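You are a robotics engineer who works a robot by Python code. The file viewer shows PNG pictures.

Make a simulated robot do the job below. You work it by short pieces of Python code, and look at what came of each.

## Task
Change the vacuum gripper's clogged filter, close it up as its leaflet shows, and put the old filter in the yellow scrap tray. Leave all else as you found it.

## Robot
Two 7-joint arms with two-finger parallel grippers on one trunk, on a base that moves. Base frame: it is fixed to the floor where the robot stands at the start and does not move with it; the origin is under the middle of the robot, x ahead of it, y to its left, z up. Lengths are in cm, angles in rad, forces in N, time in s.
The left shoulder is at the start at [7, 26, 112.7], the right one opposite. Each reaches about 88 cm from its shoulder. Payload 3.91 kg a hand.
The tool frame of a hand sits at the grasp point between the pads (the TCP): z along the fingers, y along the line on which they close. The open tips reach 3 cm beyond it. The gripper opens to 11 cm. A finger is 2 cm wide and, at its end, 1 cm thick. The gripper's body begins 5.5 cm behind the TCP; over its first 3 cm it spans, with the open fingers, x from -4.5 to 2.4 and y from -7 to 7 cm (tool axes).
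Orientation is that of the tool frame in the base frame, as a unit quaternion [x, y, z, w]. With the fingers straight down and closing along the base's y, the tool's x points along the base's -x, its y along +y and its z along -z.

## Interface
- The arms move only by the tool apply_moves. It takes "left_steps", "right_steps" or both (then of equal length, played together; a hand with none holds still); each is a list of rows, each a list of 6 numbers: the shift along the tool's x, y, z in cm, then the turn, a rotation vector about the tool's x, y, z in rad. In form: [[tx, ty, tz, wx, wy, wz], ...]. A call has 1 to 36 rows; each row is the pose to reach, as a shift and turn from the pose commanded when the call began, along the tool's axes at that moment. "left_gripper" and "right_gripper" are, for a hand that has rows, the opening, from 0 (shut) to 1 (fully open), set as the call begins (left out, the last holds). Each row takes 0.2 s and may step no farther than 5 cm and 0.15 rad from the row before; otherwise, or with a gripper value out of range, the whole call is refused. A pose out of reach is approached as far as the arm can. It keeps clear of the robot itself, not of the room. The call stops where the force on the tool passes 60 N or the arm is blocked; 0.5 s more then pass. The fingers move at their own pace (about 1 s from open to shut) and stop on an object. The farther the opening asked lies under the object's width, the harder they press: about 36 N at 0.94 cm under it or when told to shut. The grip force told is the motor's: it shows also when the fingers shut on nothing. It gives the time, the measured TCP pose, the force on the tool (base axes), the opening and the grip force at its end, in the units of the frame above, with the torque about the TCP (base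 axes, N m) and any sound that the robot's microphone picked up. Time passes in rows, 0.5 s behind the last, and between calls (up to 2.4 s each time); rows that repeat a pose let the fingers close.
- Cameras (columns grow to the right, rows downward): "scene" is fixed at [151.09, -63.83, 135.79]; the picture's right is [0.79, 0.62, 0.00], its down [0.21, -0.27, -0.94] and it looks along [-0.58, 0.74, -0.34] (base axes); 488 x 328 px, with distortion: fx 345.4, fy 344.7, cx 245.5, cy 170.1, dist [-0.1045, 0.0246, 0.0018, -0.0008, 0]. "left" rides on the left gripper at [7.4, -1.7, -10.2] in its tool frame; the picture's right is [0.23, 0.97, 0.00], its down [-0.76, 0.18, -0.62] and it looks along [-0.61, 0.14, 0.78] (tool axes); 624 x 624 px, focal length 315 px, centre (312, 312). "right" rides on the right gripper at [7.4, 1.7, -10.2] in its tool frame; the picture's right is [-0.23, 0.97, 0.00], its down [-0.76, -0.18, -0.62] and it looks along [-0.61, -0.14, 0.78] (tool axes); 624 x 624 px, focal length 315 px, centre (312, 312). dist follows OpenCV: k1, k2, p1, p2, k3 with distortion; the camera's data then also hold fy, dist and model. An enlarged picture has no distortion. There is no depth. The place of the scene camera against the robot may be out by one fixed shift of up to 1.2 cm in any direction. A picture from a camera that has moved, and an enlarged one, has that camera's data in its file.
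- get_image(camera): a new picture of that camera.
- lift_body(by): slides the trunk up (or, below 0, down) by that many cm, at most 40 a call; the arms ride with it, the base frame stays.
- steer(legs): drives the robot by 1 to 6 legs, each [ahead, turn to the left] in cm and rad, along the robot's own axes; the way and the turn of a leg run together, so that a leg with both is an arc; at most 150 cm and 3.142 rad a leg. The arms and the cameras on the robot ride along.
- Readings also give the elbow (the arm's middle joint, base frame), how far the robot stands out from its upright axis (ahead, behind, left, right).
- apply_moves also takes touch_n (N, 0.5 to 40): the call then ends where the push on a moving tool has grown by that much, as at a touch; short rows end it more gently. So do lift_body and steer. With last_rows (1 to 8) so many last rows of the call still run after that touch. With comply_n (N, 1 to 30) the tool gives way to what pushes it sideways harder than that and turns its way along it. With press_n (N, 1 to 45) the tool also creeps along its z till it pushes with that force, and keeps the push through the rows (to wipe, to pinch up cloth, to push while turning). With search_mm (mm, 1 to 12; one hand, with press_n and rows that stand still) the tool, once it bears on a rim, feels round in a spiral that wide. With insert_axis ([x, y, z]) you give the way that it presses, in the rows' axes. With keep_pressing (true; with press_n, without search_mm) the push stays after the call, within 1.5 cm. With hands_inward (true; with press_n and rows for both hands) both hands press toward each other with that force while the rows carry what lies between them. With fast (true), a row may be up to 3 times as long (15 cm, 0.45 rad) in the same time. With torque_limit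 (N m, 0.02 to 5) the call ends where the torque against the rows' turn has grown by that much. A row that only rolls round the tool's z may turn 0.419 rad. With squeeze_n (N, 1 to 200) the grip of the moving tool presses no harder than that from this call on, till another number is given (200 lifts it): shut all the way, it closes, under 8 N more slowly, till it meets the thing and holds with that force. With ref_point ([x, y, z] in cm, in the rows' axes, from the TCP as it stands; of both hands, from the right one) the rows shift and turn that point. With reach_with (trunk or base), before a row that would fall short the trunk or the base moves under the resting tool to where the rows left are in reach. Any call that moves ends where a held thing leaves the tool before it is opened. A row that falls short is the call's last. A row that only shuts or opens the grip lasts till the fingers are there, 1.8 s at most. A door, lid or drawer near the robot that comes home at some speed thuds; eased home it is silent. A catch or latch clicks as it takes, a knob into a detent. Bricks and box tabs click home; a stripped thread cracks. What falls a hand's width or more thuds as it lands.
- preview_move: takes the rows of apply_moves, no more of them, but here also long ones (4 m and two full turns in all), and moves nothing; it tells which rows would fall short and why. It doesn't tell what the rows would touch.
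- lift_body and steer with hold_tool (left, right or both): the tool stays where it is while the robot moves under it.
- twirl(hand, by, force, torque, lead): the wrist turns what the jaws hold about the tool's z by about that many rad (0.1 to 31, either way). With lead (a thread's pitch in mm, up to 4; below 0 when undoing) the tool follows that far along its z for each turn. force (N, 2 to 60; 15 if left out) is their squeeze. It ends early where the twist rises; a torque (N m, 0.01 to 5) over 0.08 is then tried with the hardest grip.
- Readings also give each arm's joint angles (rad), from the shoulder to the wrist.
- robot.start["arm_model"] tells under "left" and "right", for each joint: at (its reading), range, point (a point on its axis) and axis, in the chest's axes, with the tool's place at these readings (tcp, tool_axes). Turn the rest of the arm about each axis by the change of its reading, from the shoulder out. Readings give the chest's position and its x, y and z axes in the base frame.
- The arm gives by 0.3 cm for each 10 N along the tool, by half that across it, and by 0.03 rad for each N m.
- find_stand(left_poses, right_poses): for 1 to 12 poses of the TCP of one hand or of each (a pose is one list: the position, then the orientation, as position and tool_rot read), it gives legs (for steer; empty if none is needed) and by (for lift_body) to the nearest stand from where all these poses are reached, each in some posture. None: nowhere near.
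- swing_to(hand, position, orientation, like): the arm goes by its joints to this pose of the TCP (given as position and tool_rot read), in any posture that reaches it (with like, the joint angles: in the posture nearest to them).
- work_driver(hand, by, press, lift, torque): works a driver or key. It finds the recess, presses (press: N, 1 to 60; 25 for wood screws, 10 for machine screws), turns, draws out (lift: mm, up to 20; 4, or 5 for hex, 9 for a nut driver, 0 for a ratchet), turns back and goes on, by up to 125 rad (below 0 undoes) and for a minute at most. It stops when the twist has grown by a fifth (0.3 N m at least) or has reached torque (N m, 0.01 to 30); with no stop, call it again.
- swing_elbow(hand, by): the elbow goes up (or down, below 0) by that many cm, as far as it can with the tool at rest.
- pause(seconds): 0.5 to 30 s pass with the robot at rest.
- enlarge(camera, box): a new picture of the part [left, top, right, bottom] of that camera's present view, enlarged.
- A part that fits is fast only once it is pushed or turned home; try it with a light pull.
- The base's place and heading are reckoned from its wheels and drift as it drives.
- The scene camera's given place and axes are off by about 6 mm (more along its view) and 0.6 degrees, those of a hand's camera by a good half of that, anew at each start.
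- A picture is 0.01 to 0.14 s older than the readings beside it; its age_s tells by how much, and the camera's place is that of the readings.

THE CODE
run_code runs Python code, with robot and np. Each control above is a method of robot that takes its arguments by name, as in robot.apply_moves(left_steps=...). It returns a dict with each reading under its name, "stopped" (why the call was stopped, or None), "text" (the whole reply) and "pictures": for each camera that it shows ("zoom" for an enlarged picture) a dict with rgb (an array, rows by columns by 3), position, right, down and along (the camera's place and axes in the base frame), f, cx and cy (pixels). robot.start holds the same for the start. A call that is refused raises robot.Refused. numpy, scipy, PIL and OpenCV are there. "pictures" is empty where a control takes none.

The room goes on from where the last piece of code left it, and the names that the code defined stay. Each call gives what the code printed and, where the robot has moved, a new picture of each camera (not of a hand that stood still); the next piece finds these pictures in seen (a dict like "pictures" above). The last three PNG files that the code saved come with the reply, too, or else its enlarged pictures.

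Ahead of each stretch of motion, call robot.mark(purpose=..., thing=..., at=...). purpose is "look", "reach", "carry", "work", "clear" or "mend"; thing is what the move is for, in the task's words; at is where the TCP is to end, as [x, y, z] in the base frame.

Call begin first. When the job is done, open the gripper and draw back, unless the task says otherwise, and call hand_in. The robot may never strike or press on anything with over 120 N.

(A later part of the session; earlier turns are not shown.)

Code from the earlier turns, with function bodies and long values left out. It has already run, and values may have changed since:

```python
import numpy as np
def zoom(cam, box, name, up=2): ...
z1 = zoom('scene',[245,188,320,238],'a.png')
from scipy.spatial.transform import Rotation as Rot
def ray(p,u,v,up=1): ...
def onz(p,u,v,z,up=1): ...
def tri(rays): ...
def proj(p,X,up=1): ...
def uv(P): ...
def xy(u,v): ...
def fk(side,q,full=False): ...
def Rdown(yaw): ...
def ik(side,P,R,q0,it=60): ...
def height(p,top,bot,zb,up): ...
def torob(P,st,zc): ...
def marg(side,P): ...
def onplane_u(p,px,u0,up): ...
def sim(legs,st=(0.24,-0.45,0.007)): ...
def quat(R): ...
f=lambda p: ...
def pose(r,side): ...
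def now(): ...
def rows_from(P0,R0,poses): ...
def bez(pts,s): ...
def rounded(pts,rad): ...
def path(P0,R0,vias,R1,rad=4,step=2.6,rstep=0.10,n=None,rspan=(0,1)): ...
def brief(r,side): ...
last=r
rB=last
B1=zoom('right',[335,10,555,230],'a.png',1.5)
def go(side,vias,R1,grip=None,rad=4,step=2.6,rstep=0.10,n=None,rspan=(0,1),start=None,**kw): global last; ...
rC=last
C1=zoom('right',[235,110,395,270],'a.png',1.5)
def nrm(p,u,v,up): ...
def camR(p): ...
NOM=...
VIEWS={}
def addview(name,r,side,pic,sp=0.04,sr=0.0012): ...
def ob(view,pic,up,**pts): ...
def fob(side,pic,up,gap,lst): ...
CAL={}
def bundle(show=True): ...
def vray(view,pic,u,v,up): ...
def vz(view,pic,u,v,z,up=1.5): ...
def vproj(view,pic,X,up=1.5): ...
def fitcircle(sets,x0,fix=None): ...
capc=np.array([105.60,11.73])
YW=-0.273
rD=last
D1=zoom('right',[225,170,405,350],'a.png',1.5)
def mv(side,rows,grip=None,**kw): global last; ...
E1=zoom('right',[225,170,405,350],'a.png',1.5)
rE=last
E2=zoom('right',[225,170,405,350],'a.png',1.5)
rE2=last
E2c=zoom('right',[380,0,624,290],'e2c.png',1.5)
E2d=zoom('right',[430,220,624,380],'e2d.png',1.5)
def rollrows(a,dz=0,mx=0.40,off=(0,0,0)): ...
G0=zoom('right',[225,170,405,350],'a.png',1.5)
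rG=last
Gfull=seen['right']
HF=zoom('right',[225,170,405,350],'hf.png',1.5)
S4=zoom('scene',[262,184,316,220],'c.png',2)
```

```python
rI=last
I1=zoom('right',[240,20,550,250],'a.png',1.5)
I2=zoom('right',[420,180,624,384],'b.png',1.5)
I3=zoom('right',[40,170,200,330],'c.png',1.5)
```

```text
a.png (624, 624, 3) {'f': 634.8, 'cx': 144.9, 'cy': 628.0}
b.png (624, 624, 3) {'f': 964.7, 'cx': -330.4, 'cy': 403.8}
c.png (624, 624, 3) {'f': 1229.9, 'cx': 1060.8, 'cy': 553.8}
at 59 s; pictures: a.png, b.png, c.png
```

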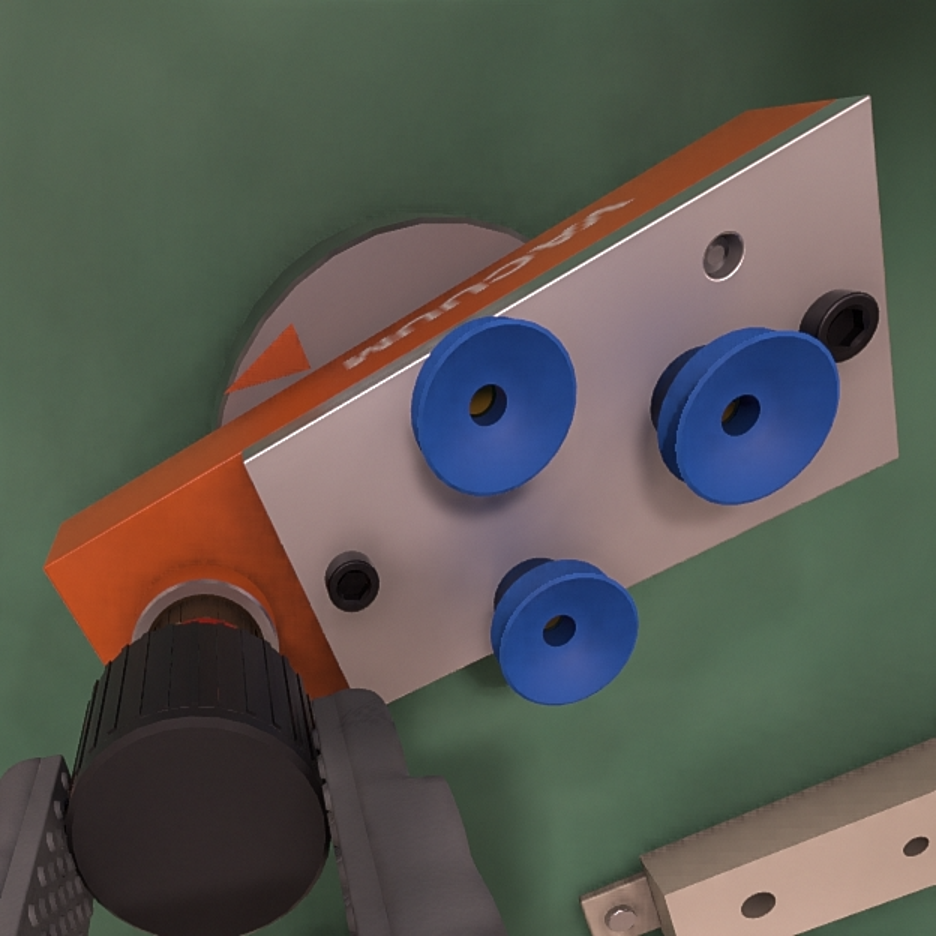

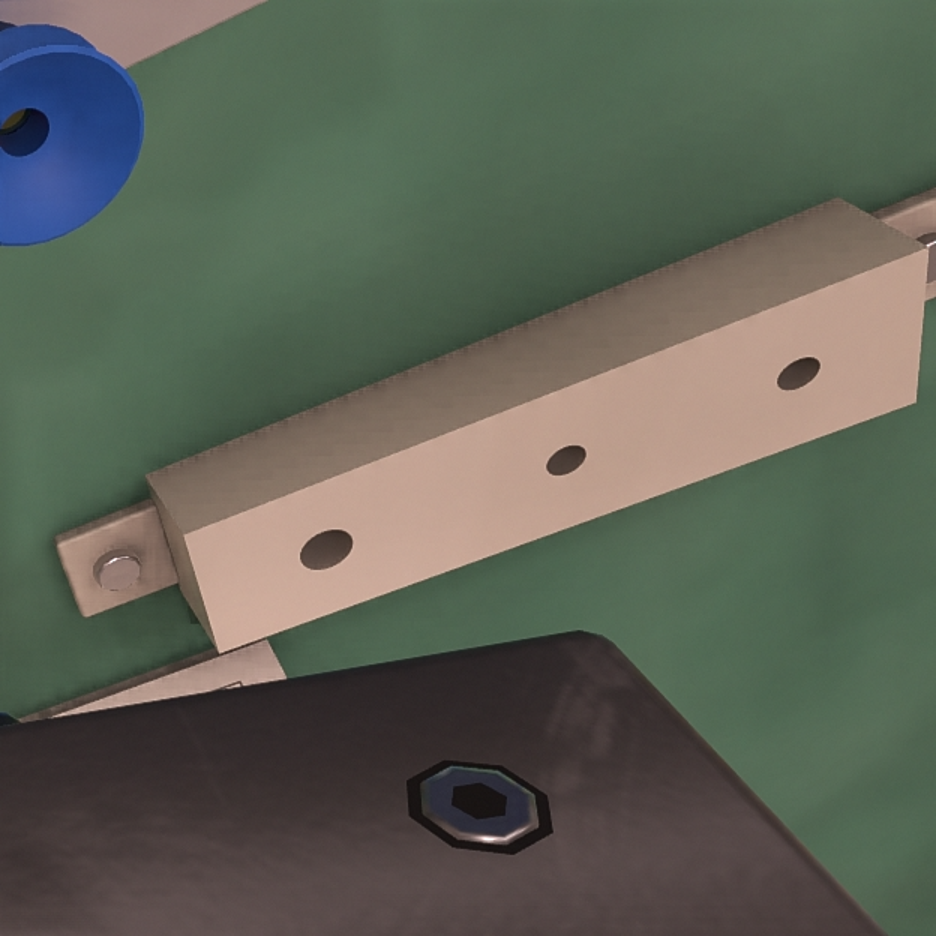

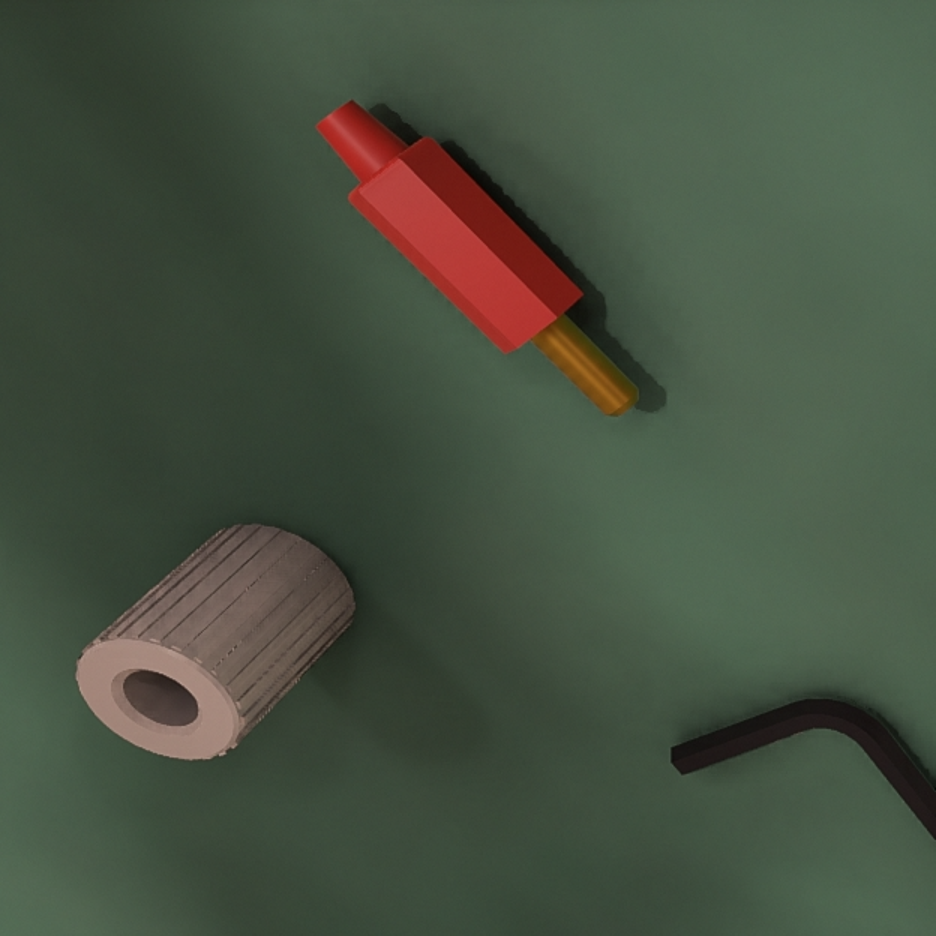

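```python
def addview(name,r,side,pic,sp=0.07,sr=0.002):
    P,R=pose(r,side); R2=camR(pic)@NOM[side][1].T
    Rm=R@Rot.from_rotvec(Rot.from_matrix(R.T@R2).as_rotvec()*0.55).as_matrix()
    P2=np.array(pic['position'])-Rm@NOM[side][0]
    VIEWS[name]=dict(side=side,P=0.6*P+0.4*P2,R=Rm,sp=sp,sr=sr)
addview('B',rB,'right',B1); addview('C',rC,'right',C1); addview('D',rD,'right',D1)
addview('I',rI,'right',I1); addview('E',rE,'right',E1); addview('E2',rE2,'right',E2); addview('G',rG,'right',G0)
ob('I',I1,1.5,bf=(44,568),pf=(244,462),pf2=(870,96),screw=(353,586),pin=(724,256),cupf=(488.5,404.5),cupb=(559,630.5),bf0=(61,525))
ob('I',I2,1.5,h1=(326.5,549.5),h2=(566,460),h3=(798.5,373.5),k1=(185,534),k0=(146,476),k2=(220,653))
ob('S',z1,2,k1=(808,208),k0=(804,283),k2=(909,174))
ob('I',I3,1.5,newf=(159,699),rtip=(626,408),keyend=(676,761))
ob('E',E1,1.5,pf=(58,258),pb=(681,114),screw=(329,105))
ob('E2',E2,1.5,bf=(79,242),pf=(506,33),screw=(745,290),bf0=(127,129))
ob('E2',E2c,1.5,pf2=(877,52),pin=(644,285),cupf=(311.5,499),cupb=(394,796.5))
ob('E2',E2d,1.5,h2=(722.5,530),k0=(199,531))
ob('G',G0,1.5,bf=(254,34),pf=(747,212))
ob('G',Gfull,1,pf2=(556.5,264.5),pin=(507,269.5),cupf=(449.5,264),rtip=(55.5,82))
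fob('right',G0,1.5,4.8,[(1,-1,128,428),(1,1,678,307)])
bundle()
for nm,vw,pic,pts in (('E','E',E1,[(191,545),(651,555),(425,355),(425,746)]),('free','I',HF,[(191,535),(648,545),(420,350),(420,737)])):
    P,R=CAL['T'][vw]
    c,e=fitcircle([(vw,pic,1.5,pts)],[*(P[:2]),P[2]-1.3,1.9],{3:1.9}); print(nm,c,e,R.T@(c[:3]-P))
# heights along the well axis from the scene camera
def axisz(pic,u,v,xy_,up=2,view='S'):
    o,d=vray(view,pic,u,v,up); t=((np.array(xy_)-o[:2])@d[:2])/(d[:2]@d[:2]); X=o+t*d; return X
sd=CAL['C']['S'][0][:2]-capc; sd/=np.linalg.norm(sd)
print('plug top',axisz(S4,481,375,capc),'plug bottom',axisz(S4,479,463,capc+sd*1.1),'neck top',axisz(S4,478,541,capc+sd*1.5),'neck bot',axisz(S4,476,593,capc+sd*1.5),'cap bot',axisz(S4,483,328,capc+sd*1.9))
print('plug dia',np.linalg.norm(axisz(S4,409,380,capc)-axisz(S4,554,380,capc)),'neck dia',np.linalg.norm(axisz(S4,381,497,capc)-axisz(S4,577,497,capc)))
```

```text
rms 0.45 mountR [-0.32   0.142  0.007] [0.137 0.286 0.239] mountL [-0.  0. -0.] [-0.  0. -0.] finger [-0.035  0.066 -0.001]
S [ 0.042  2.234 -0.471] [ 0.187 -1.429 -0.408]
B [-0.008  0.034 -0.006] [-0.004 -0.008 -0.013]
C [-0.028 -0.024  0.019] [-0.034  0.018 -0.03 ]
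D [-0.052 -0.045  0.018] [0.023 0.001 0.015]
I [-0.009 -0.028  0.049] [-0.025 -0.004 -0.044]
E [ 0.07   0.084 -0.015] [-0.02  -0.009  0.004]
E2 [ 0.053  0.061 -0.021] [0.037 0.013 0.048]
G [-0.018 -0.08  -0.044] [-0.019  0.009  0.046]
bf [106.805   8.557  91.105]
bb [108.331  13.905  91.056]
pf [102.505   9.765  92.017]
pb [104.004  15.099  91.963]
pf2 [92.435 12.575 91.996]
screw [102.389  12.652  92.54 ]
pin [94.888 12.893 92.021]
cupf [98.963 11.496 93.854]
cupb [100.064  15.437  93.834]
h2 [95.809 32.028 87.152]
bf0 [106.831   8.542  87.917]
h1 [100.117  30.91   87.062]
h3 [91.969 33.104 87.141]
wtip [112.091  23.257  85.551]
newf [125.793   3.119  88.156]
rtip [118.548   5.48   85.564]
keyend [124.283   9.281  85.084]
k1 [102.018  28.582  86.997]
k0 [102.044  28.523  84.921]
k2 [102.986  32.003  87.008]
E [105.511  11.786  94.461   1.9  ] 0.0037487140564818056 [-0.052 -0.007  1.356]
free [105.523  11.696  99.04    1.9  ] 0.009711153467293343 [-0.068 -0.024  1.501]
plug top [105.499  11.667  94.09 ] plug bottom [106.106  10.749  93.146] neck top [106.35   10.43   92.036] neck bot [106.355  10.433  91.155] cap bot [106.502  10.054  95.77 ]
plug dia 2.1954572926596616 neck dia 2.988861885158026
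at 59 s; pictures: none, as the robot has not moved
```

```python
well=np.array([105.50,11.78]); spot=np.array([115.3,14.8])
go('right',[[*spot,100.2],[*spot,90.2]],Rdown(1.033),rad=6,step=2.2)
mv('right',[[0,0,d,0,0,0] for d in (0.25,0.45,0.6,0.75,0.9,1.05)],touch_n=2.5)
rJ=last
S5=zoom('scene',[290,205,350,250],'c.png',2)
J1=zoom('right',[225,170,405,350],'a.png',1.5)
```

```text
right t 61.4 P [115.12  14.61  90.23] yaw 1.027 z [ 0.003  0.004 -1.   ] F [0.4, 0.0, -0.1] T [0.03, 0.01, 0.0] gap 3.72 grip 23.8 q [2.239, 0.178, -2.574, 1.974, -0.578, 0.325, -3.004] stopped None
    ["right joints allow a turn about the tool's z of: [6.109, 0.0]"]
right t 62.8 P [115.04  14.67  89.71] yaw 1.024 z [ 0.003  0.004 -1.   ] F [0.1, -1.0, 0.5] T [0.01, 0.0, -0.02] gap 3.72 grip 23.7 q [2.225, 0.175, -2.574, 1.965, -0.578, 0.319, -3.007] stopped stopped in row 5 (right hand): the force on the tool changed by as much as was asked; the commanded pose now lies on the row's line, as far along as the tool got
    ["right joints allow a turn about the tool's z of: [6.109, 0.0]", "stopped in row 5 (right hand): the force on the tool changed by as much as was asked; the commanded pose now lies on the row's line, as far along as the tool got"]
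c.png (327, 488, 3) {'f': 2453.1, 'cx': -291.4, 'cy': -249.1}
a.png (624, 624, 3) {'f': 1093.3, 'cx': 301.6, 'cy': 492.3}
at 63 s; pictures: scene, right, c.png, a.png
```

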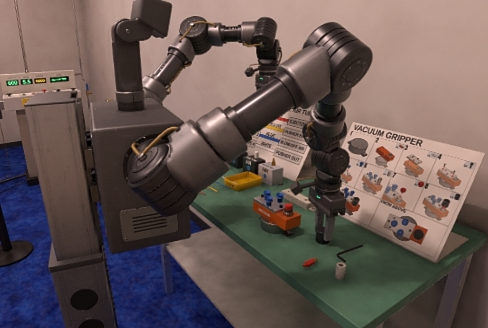

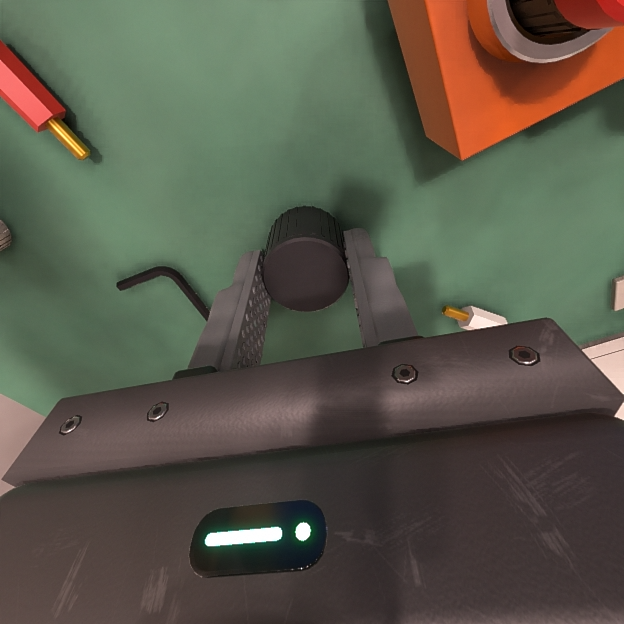

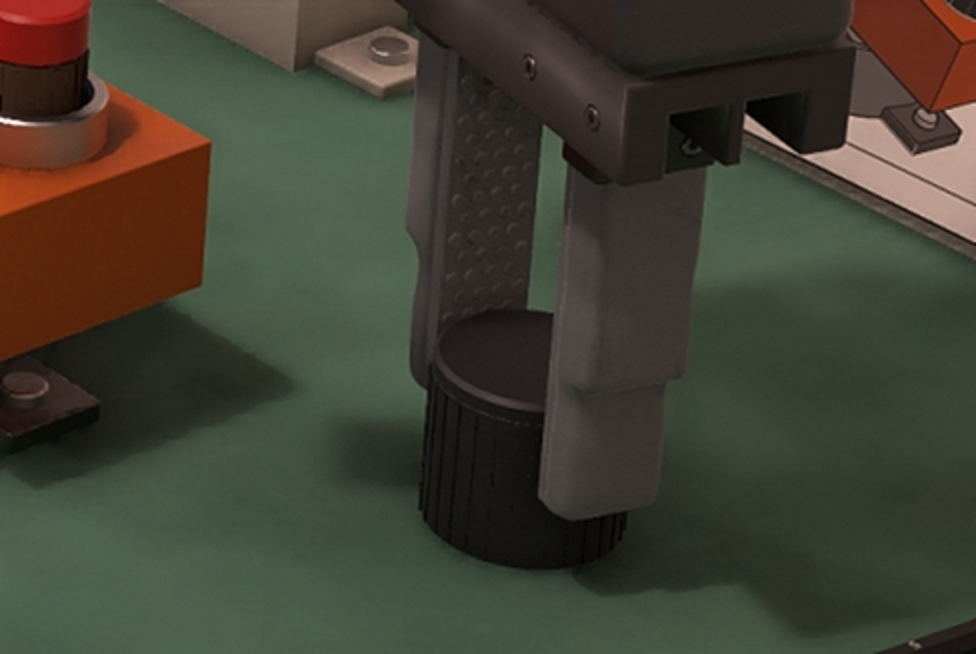

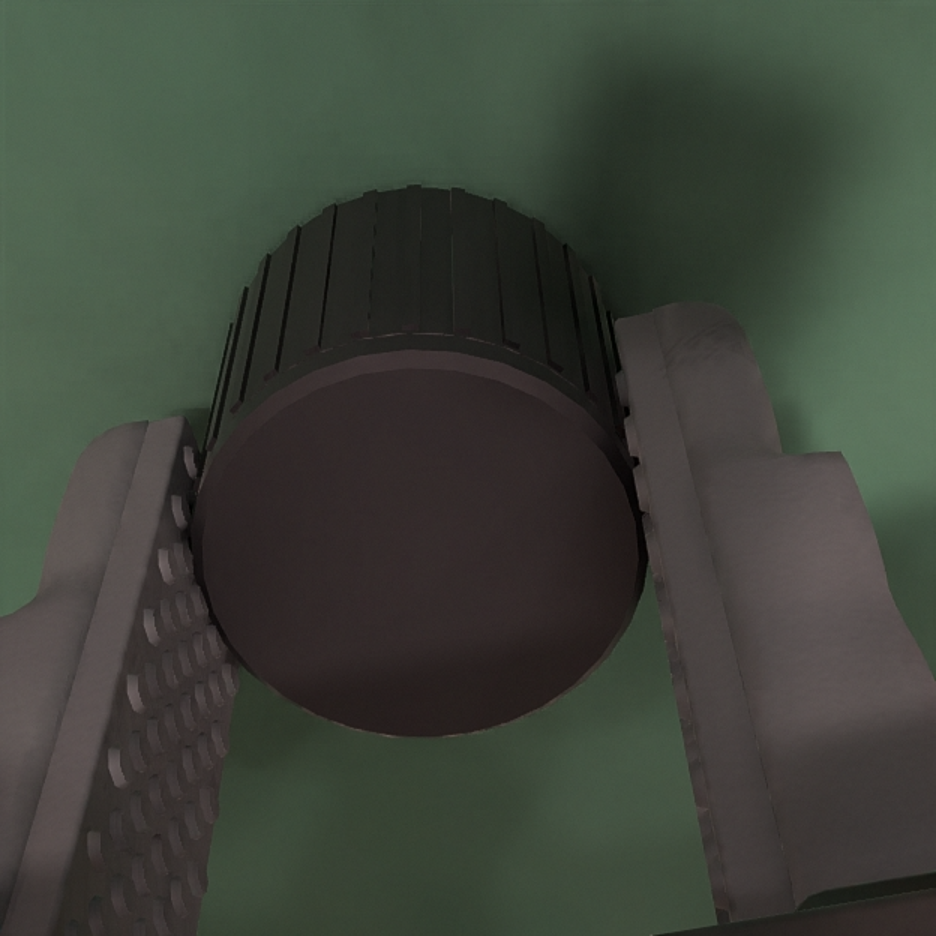

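```python
Jfull=seen['right']
addview('J',rJ,'right',J1)
ob('J',Jfull,1,bb=(461.5,159.5),rtip=(85.5,155.5),keyend=(118.5,286),wtip=(444,310.5))
bundle(False); print(CAL['T']['J'])
def go(side,vias,R1,grip=None,rad=4,step=2.6,rstep=0.10,n=None,rspan=(0,1),start=None,wait=0,**kw):
    global last
    P,R=pose(last,side) if start is None else start
    rows=[[0.0]*6]*wait+rows_from(P,R,path(P,R,vias,R1,rad,step,rstep,n,rspan))
    a={side+'_steps':rows}
    if grip is not None: a[side+'_gripper']=grip
    last=robot.apply_moves(**a,**kw); brief(last,side); return last
PJ,RJ=CAL['T']['J']
robot.mark(purpose='reach',thing="red plug in the clogged filter",at=[105.5,11.78,96.3])
go('right',[[*PJ[:2],100],[*well,100],[*well,96.3]],Rdown(YW),grip=0.44,rad=[6,3.5],step=2.0,rstep=0.115,rspan=(0.1,0.95),start=(PJ,RJ),wait=2)
rK=last
K1=zoom('right',[225,160,405,340],'a.png',1.5)
K2=zoom('right',[140,0,400,260],'b.png',1.5)
SK=zoom('scene',[262,188,316,224],'c.png',2)
```

```text
rms 0.44 mountR [-0.331  0.14   0.012] [0.165 0.281 0.241] mountL [-0. -0. -0.] [ 0.  0. -0.] finger [-0.036  0.064 -0.001]
(array([114.98 ,  14.807,  89.678]), array([[-0.519, -0.855,  0.003],
       [-0.855,  0.519,  0.004],
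       [-0.005, -0.   , -1.   ]]))
right t 66.9 P [105.68  11.68  96.08] yaw -0.271 z [ 0.003 -0.005 -1.   ] F [0.2, 0.1, 0.1] T [-0.02, 0.01, -0.02] gap 4.79 grip 0.1 q [2.192, 0.229, -2.058, 2.124, -0.984, 0.354, -1.477] stopped None
    ["right joints allow a turn about the tool's z of: [4.363, -1.571]"]
a.png (624, 624, 3) {'f': 1093.3, 'cx': 301.6, 'cy': 526.9}
b.png (624, 624, 3) {'f': 756.9, 'cx': 412.8, 'cy': 748.8}
c.png (327, 488, 3) {'f': 3090.9, 'cx': -147.6, 'cy': -159.8}
at 67 s; pictures: scene, right, a.png, b.png, c.png
```

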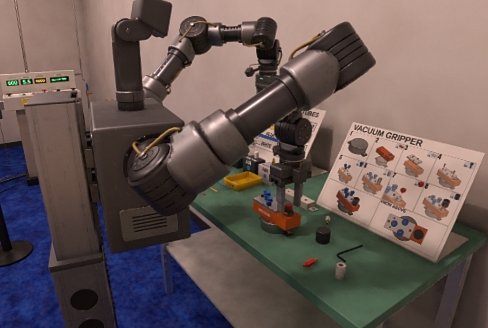

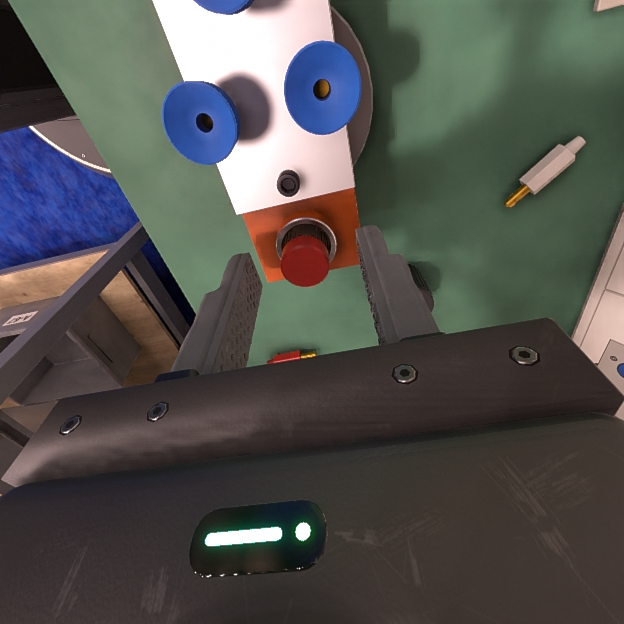

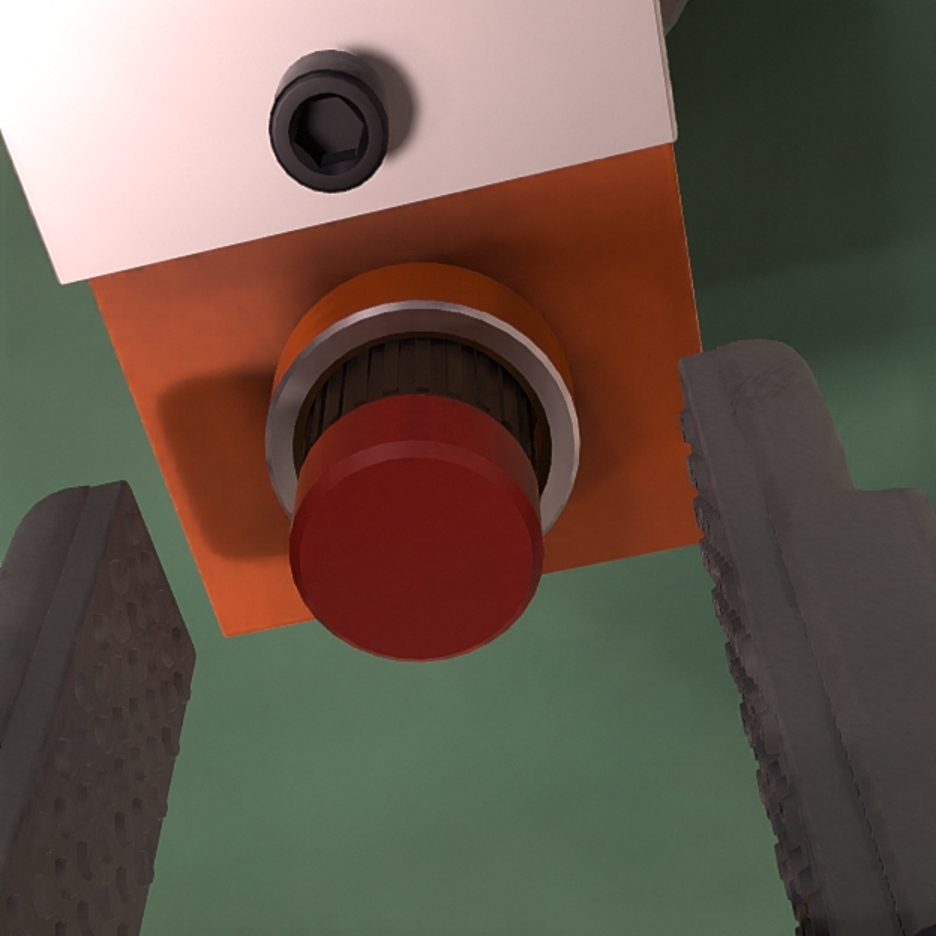

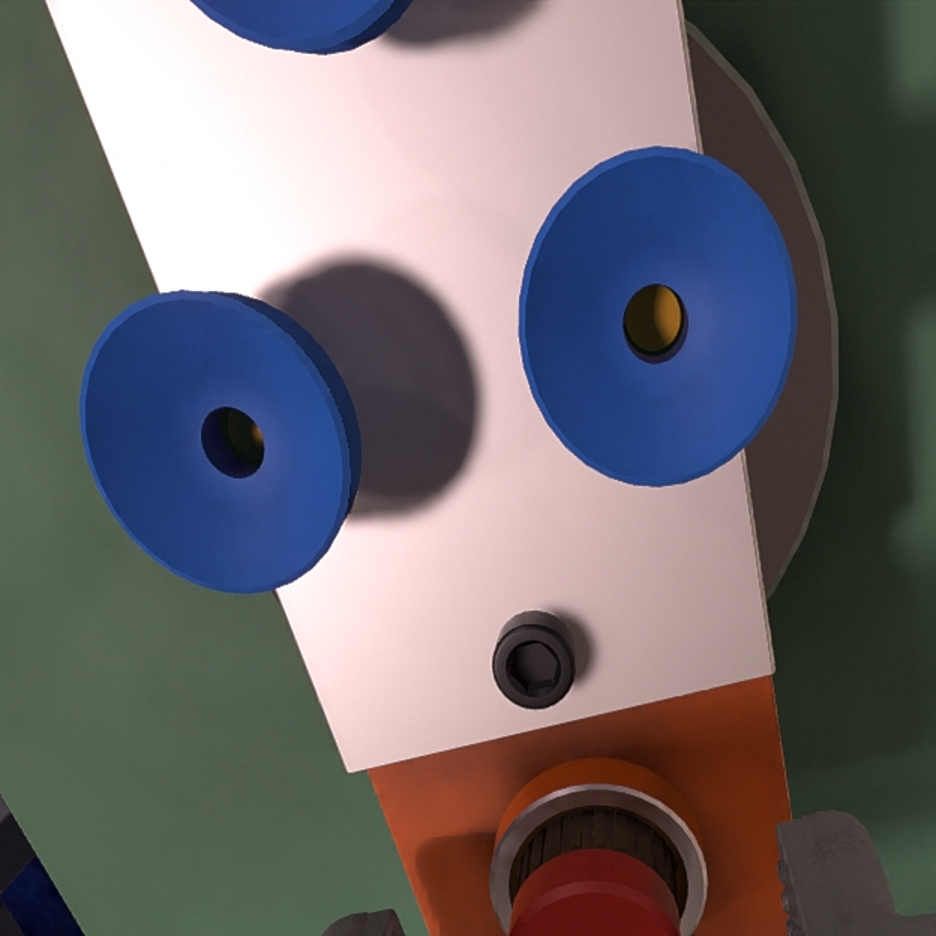

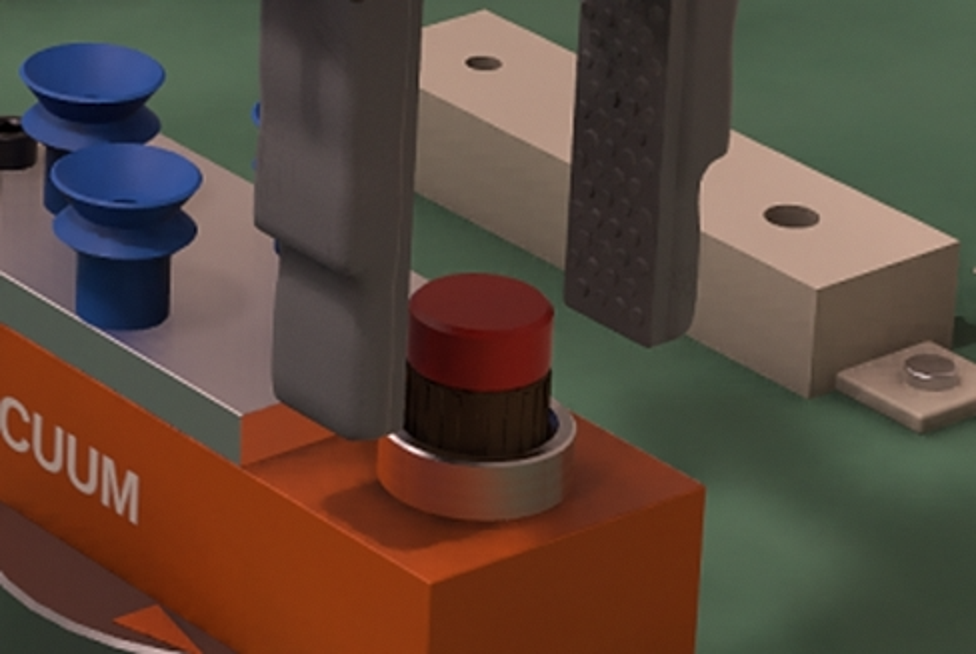

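```python
addview('K',rK,'right',K1)
ob('K',K1,1.5,pf=(61,284),pb=(678,140),screw=(329,131),bf=(223,637))
ob('K',K2,1.5,cupf=(233,442.5),cupb=(655.5,323.5))
bundle(False); P,R=CAL['T']['K']; print(P,R[:,2])
c,e=fitcircle([('K',K1,1.5,[(289,548),(544,552),(416,440),(416,661)]),('S',SK,2,[(409,312),(554,318)])],[*well,94,1.1]); print('plug',c,e,R.T@(c[:3]-P))
c,e=fitcircle([('K',K1,1.5,[(289,548),(544,552),(416,440),(416,661)])],[*well,94,1.1],{3:1.1}); print('plug',c,e,R.T@(c[:3]-P))
pc=c
c,e=fitcircle([('K',K1,1.5,[(265,440),(580,445),(422,300),(280,500),(560,515)])],[*well,92,1.5],{3:1.5}); print('neck',c,e,R.T@(c[:3]-P))
c,e=fitcircle([('K',K1,1.5,[(293,440),(552,448),(422,332)])],[*well,92,1.5],{2:c[2]-0.1}); print('neck bore',c,e)
d=CAL['C']['K'][0][:2]-pc[:2]; d/=np.linalg.norm(d)
print('plug lower edge z',axisz(K1,420,393,pc[:2]+d*1.1,1.5,'K'),'tips',P[2]-3)
print({k:CAL['pts'][k] for k in('h1','k1','k2','newf')})
```

```text
rms 0.44 mountR [-0.329  0.14   0.009] [0.164 0.284 0.242] mountL [ 0. -0.  0.] [-0.  0.  0.] finger [-0.036  0.064 -0.001]
[105.565  11.757  96.119] [ 0.002 -0.004 -1.   ]
plug [105.483  11.735  93.933   1.102] 0.017269449781786683 [ 0.08  -0.035  2.186]
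plug [105.496  11.741  93.927   1.1  ] 0.002672562106078802 [ 0.07  -0.026  2.192]
neck [105.497  11.783  92.021   1.5  ] 0.007150450671993713 [0.087 0.022 4.097]
neck bore [105.575  11.731  91.921   1.249] 1.212363542890671e-13
plug lower edge z [104.546  12.296  93.044] tips 93.11888734489037
{'h1': array([100.128,  30.881,  87.075]), 'k1': array([102.027,  28.553,  87.013]), 'k2': array([102.995,  31.97 ,  87.023]), 'newf': array([125.758,   3.11 ,  88.185])}
at 67 s; pictures: none, as the robot has not moved
```

```python
mv('right',[[0.07,-0.025,-0.04,0,0,0]]*3,grip=0.0,squeeze_n=15)
rK2=last; K3=zoom('right',[225,160,405,340],'k3.png',1.5)
robot.mark(purpose='carry',thing="red plug",at=[100.13,30.88,90.2])
mv('right',[[0,0,-d,0,0,0] for d in (0.1,0.25,0.5,0.8,1.2,1.6,2.0)],touch_n=4)
rL=last
L1=zoom('right',[225,160,405,340],'a.png',1.5)
SL=zoom('scene',[262,188,316,224],'c.png',2)
```

```text
right t 69.2 P [105.67  11.68  96.22] yaw -0.271 z [ 0.003 -0.006 -1.   ] F [0.7, 0.7, 0.0] T [-0.01, 0.0, -0.02] gap 2.1 grip 12.7 q [2.194, 0.229, -2.054, 2.121, -0.986, 0.361, -1.478] stopped None
    ["right joints allow a turn about the tool's z of: [4.363, -1.571]"]
k3.png (624, 624, 3) {'f': 1093.3, 'cx': 301.6, 'cy': 526.9}
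right t 71.2 P [105.62  11.76  98.27] yaw -0.271 z [ 0.003 -0.006 -1.   ] F [-0.9, -0.1, 0.3] T [0.02, -0.04, 0.0] gap 2.1 grip 12.8 q [2.234, 0.237, -2.03, 2.114, -1.002, 0.415, -1.482] stopped None
    ["right joints allow a turn about the tool's z of: [4.363, -1.571]"]
a.png (624, 624, 3) {'f': 1093.3, 'cx': 301.6, 'cy': 526.9}
c.png (327, 488, 3) {'f': 3090.9, 'cx': -147.6, 'cy': -159.8}
at 71 s; pictures: scene, right, k3.png, a.png, c.png
```

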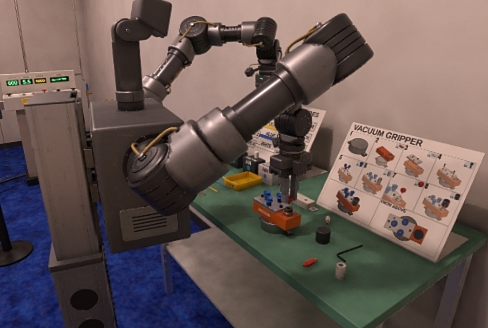

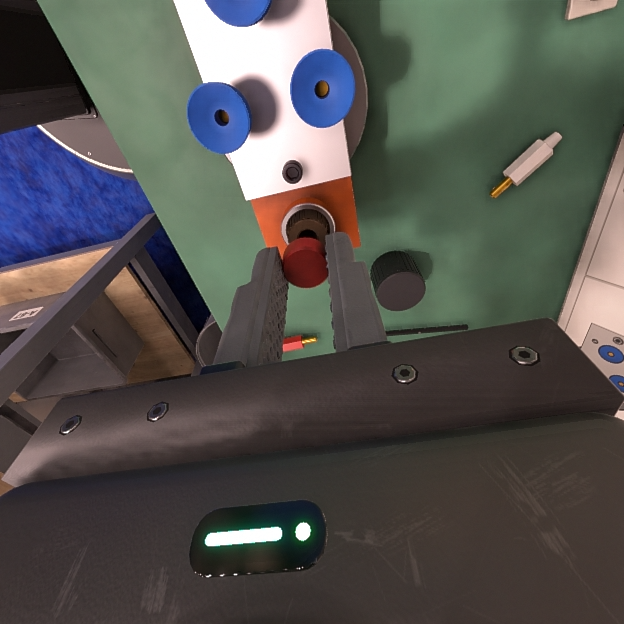

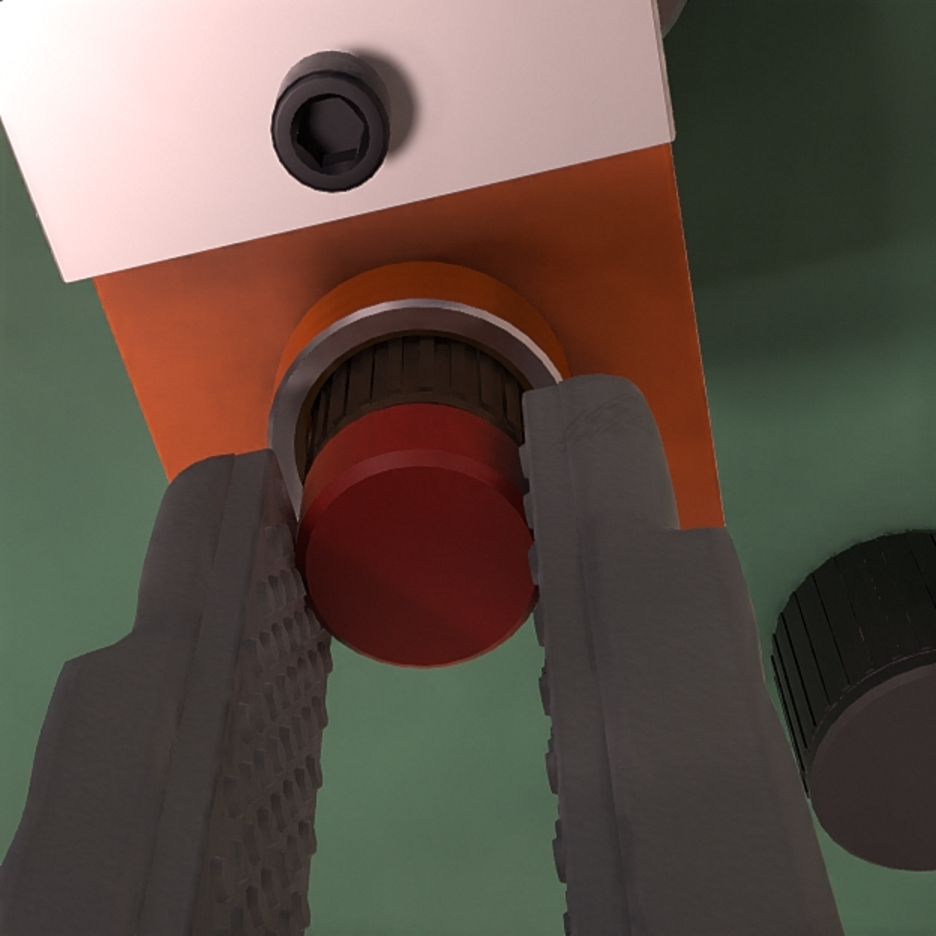

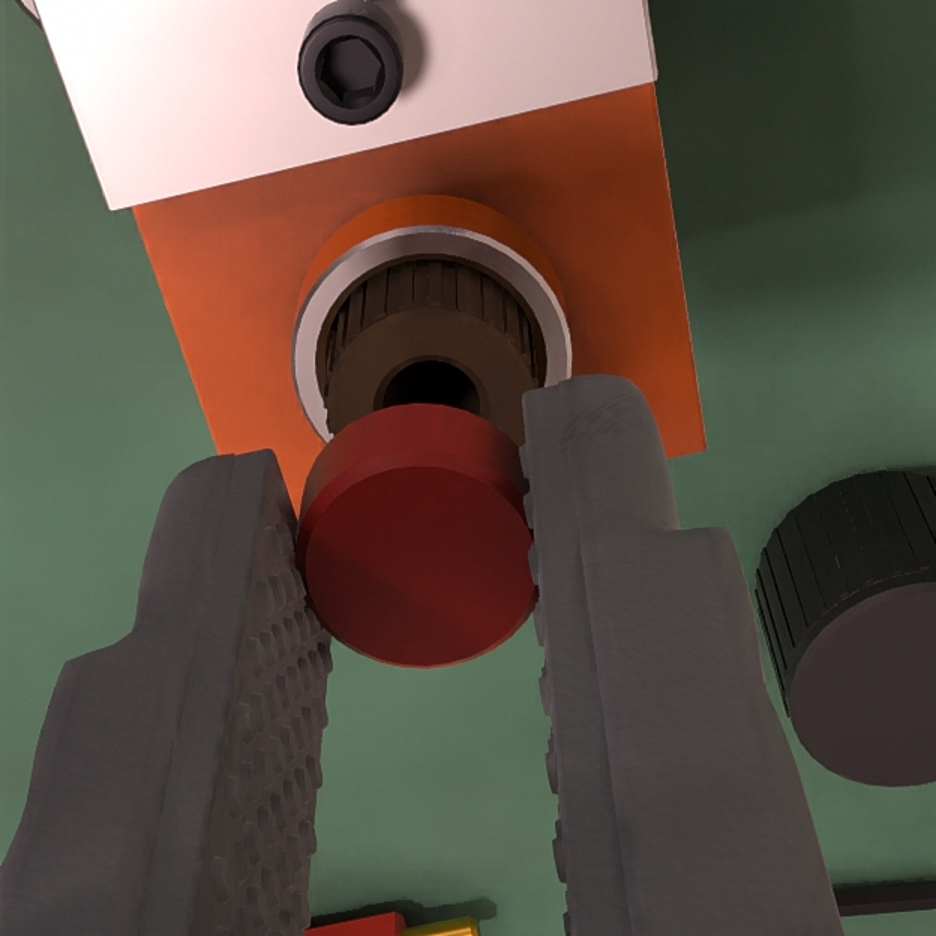

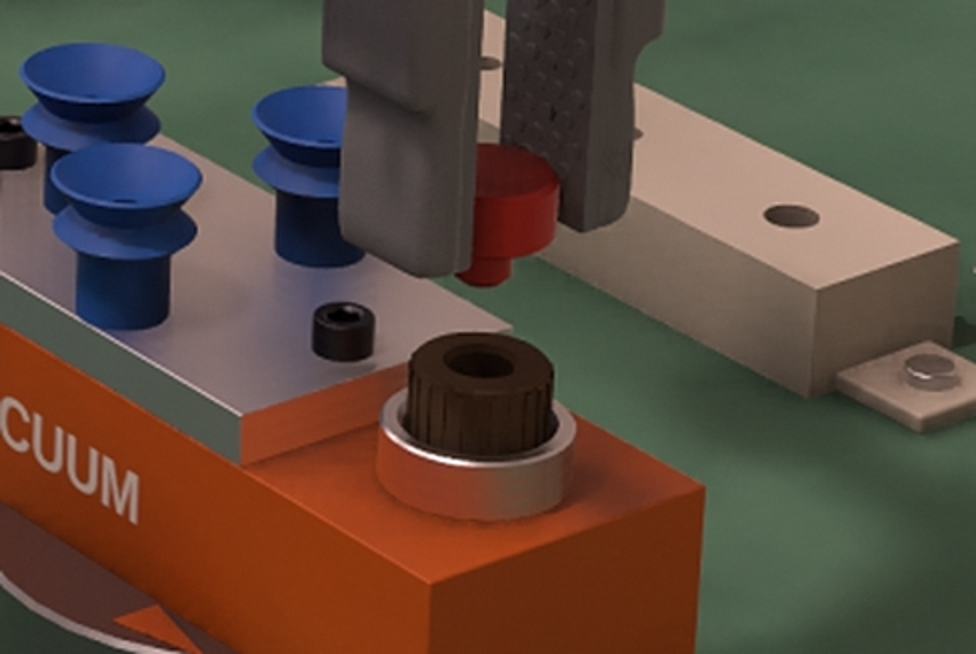

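```python
addview('L',rL,'right',L1); ob('L',L1,1.5,pf=(109,210),pb=(658,77),screw=(351,68),bb=(707,449))
ob('L',seen['right'],1,cupf=(222,117),cupb=(322,89),wtip=(493,195.5))
bundle(False); PL,RL=CAL['T']['L']
c,e=fitcircle([('L',L1,1.5,[(296,555),(424,449),(422,668),(510,490),(520,627)])],[*well,96,1.1],{3:1.1}); plug_t=RL.T@(c[:3]-PL); print('plug in tool',plug_t,e)
h1=CAL['pts']['h1']
go('right',[[*well,98.8],[h1[0],h1[1],98.5],[h1[0],h1[1],93.2]],Rdown(YW),rad=[0.5,5],step=2.2,start=(PL,RL))
rM=last
M1=zoom('right',[225,140,405,320],'a.png',1.5)
M2=zoom('right',[160,0,440,280],'b.png',1.5)
SM=zoom('scene',[276,172,330,208],'c.png',2)
```

```text
rms 0.45 mountR [-0.328  0.142  0.015] [0.148 0.274 0.241] mountL [ 0.  0. -0.] [-0. -0. -0.] finger [-0.036  0.063 -0.001]
plug in tool [-0.132 -0.049  2.378] 0.0266928120869947
right t 73.7 P [100.23  31.    93.44] yaw -0.271 z [ 0.005  0.005 -1.   ] F [-0.6, -0.4, -0.5] T [0.0, 0.0, -0.02] gap 2.1 grip 12.7 q [2.012, -0.22, -2.222, 1.206, -0.991, 0.651, -1.847] stopped None
    ["right joints allow a turn about the tool's z of: [5.061, -1.396]"]
a.png (624, 624, 3) {'f': 1093.3, 'cx': 301.6, 'cy': 596.3}
b.png (624, 624, 3) {'f': 702.8, 'cx': 338.7, 'cy': 695.3}
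c.png (327, 488, 3) {'f': 3085.7, 'cx': -272.8, 'cy': -15.6}
at 74 s; pictures: scene, right, a.png, b.png, c.png
```

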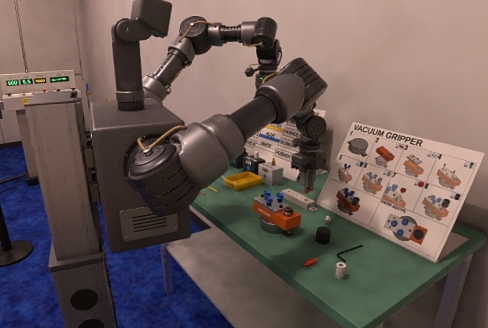

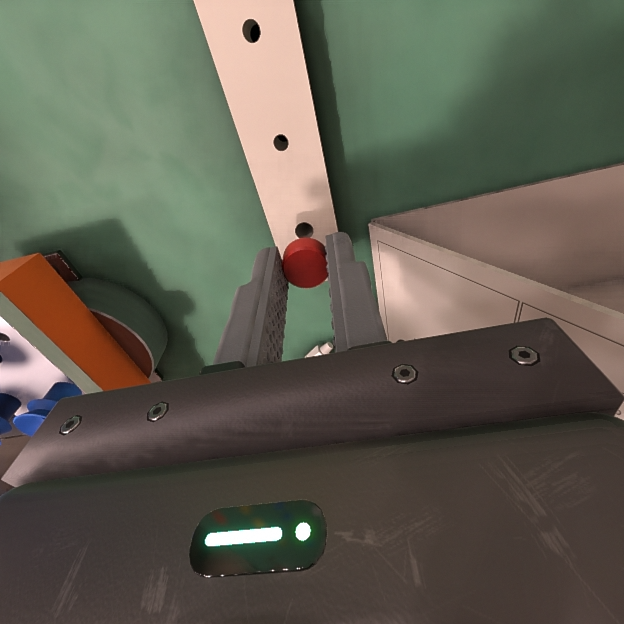

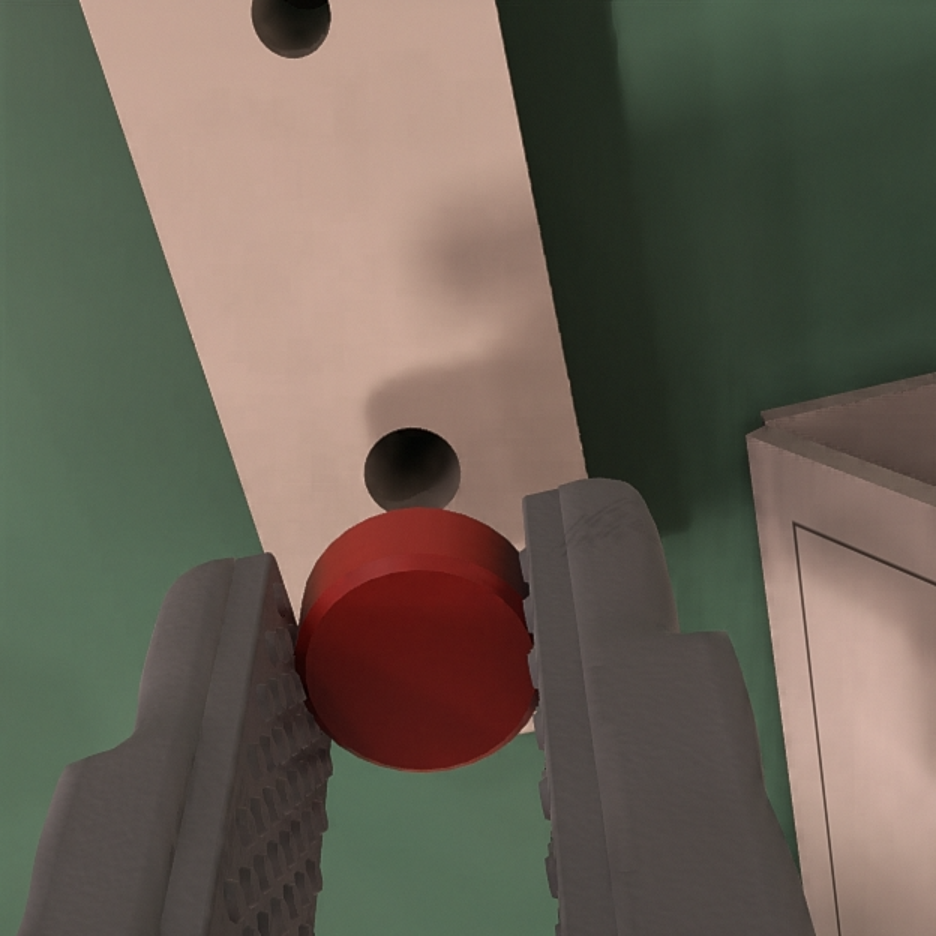

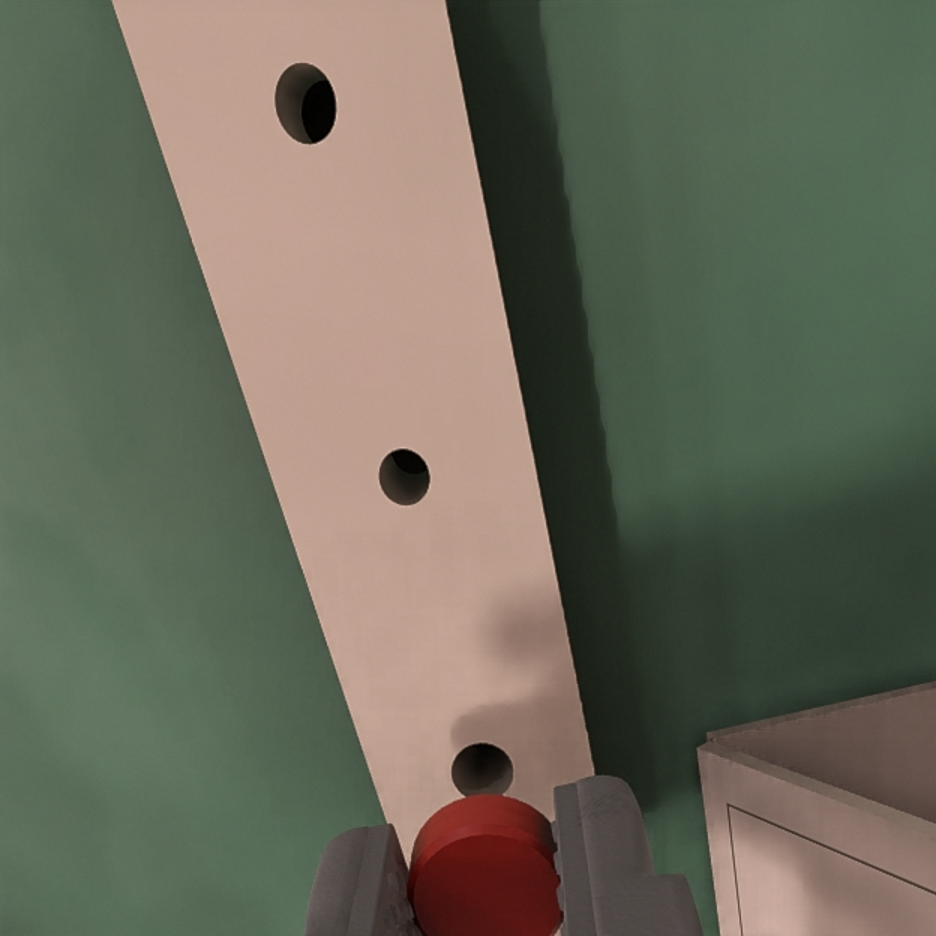

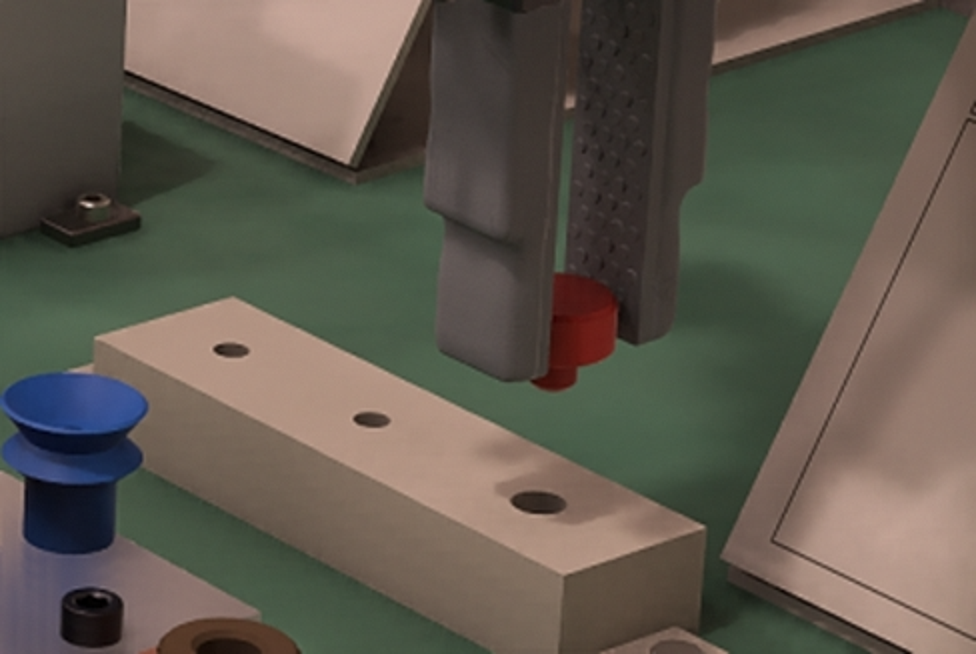

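```python
addview('M',rM,'right',M1); ob('M',M1,1.5,h1=(412.5,473)); ob('M',M2,1.5,h2=(404.5,477),h3=(305.5,103.5))
ob('M',seen['right'],1,pf2=(-1,-1)) if False else None
fob('right',L1,1.5,2.1,[(1,-1,275,448),(1,1,522,391)])
bundle(False); PM,RM=CAL['T']['M']; h1=CAL['pts']['h1']; print(PM,RM[:,2],h1,CAL['pts']['h2'],CAL['pts']['h3'])
print('hole in tool',RM.T@(h1-PM),'dia',np.linalg.norm(vz('M',M1,365,473,h1[2])-vz('M',M1,460,473,h1[2])))
pts=[(296,659),(424,553),(422,772),(510,594),(520,731),(330,740)]
for fx in ({3:1.1},{2:PM[2]-2.23},{2:PM[2]-2.23,3:1.1}):
    c,e=fitcircle([('M',M1,1.5,pts)],[*PM[:2],91,1.1],fx); print('plug in tool',RM.T@(c[:3]-PM),c[3],e)
for t in ([0,0,3.9],[-0.13,-0.05,3.9]):
    print(t,vproj('S',SM,PM+RM@t,2),vproj('S',SL,CAL['T']['L'][0]+CAL['T']['L'][1]@t,2))
print(vproj('S',SM,h1,2),vproj('S',SM,h1+[0,0,2.4],2))
SM2=zoom('scene',[298,184,316,204],'c.png',2)
```

```text
rms 0.46 mountR [-0.324  0.129  0.015] [0.141 0.314 0.26 ] mountL [-0. -0.  0.] [ 0. -0.  0.] finger [-0.036  0.063 -0.001]
[100.154  31.01   93.361] [ 0.003  0.006 -1.   ] [100.152  30.912  87.083] [95.819 32.112 87.107] [91.966 33.181 87.1  ]
hole in tool [-0.013 -0.138  6.277] dia 1.0112682172585508
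plug in tool [-0.133 -0.054  2.378] 1.0999838913979019 0.027766728114561712
plug in tool [-0.048 -0.032  2.23 ] 1.0867932084206038 0.027140617309829196
plug in tool [-0.047 -0.031  2.23 ] 1.0992609679921117 0.04107507477964045
[0, 0, 3.9] [550.688 382.543] [481.551 280.524]
[-0.13, -0.05, 3.9] [553.733 385.541] [484.775 284.338]
[538.811 502.479] [546.592 383.274]
c.png (327, 488, 3) {'f': 4896.5, 'cx': -631.9, 'cy': -177.3}
at 74 s; pictures: c.png
```

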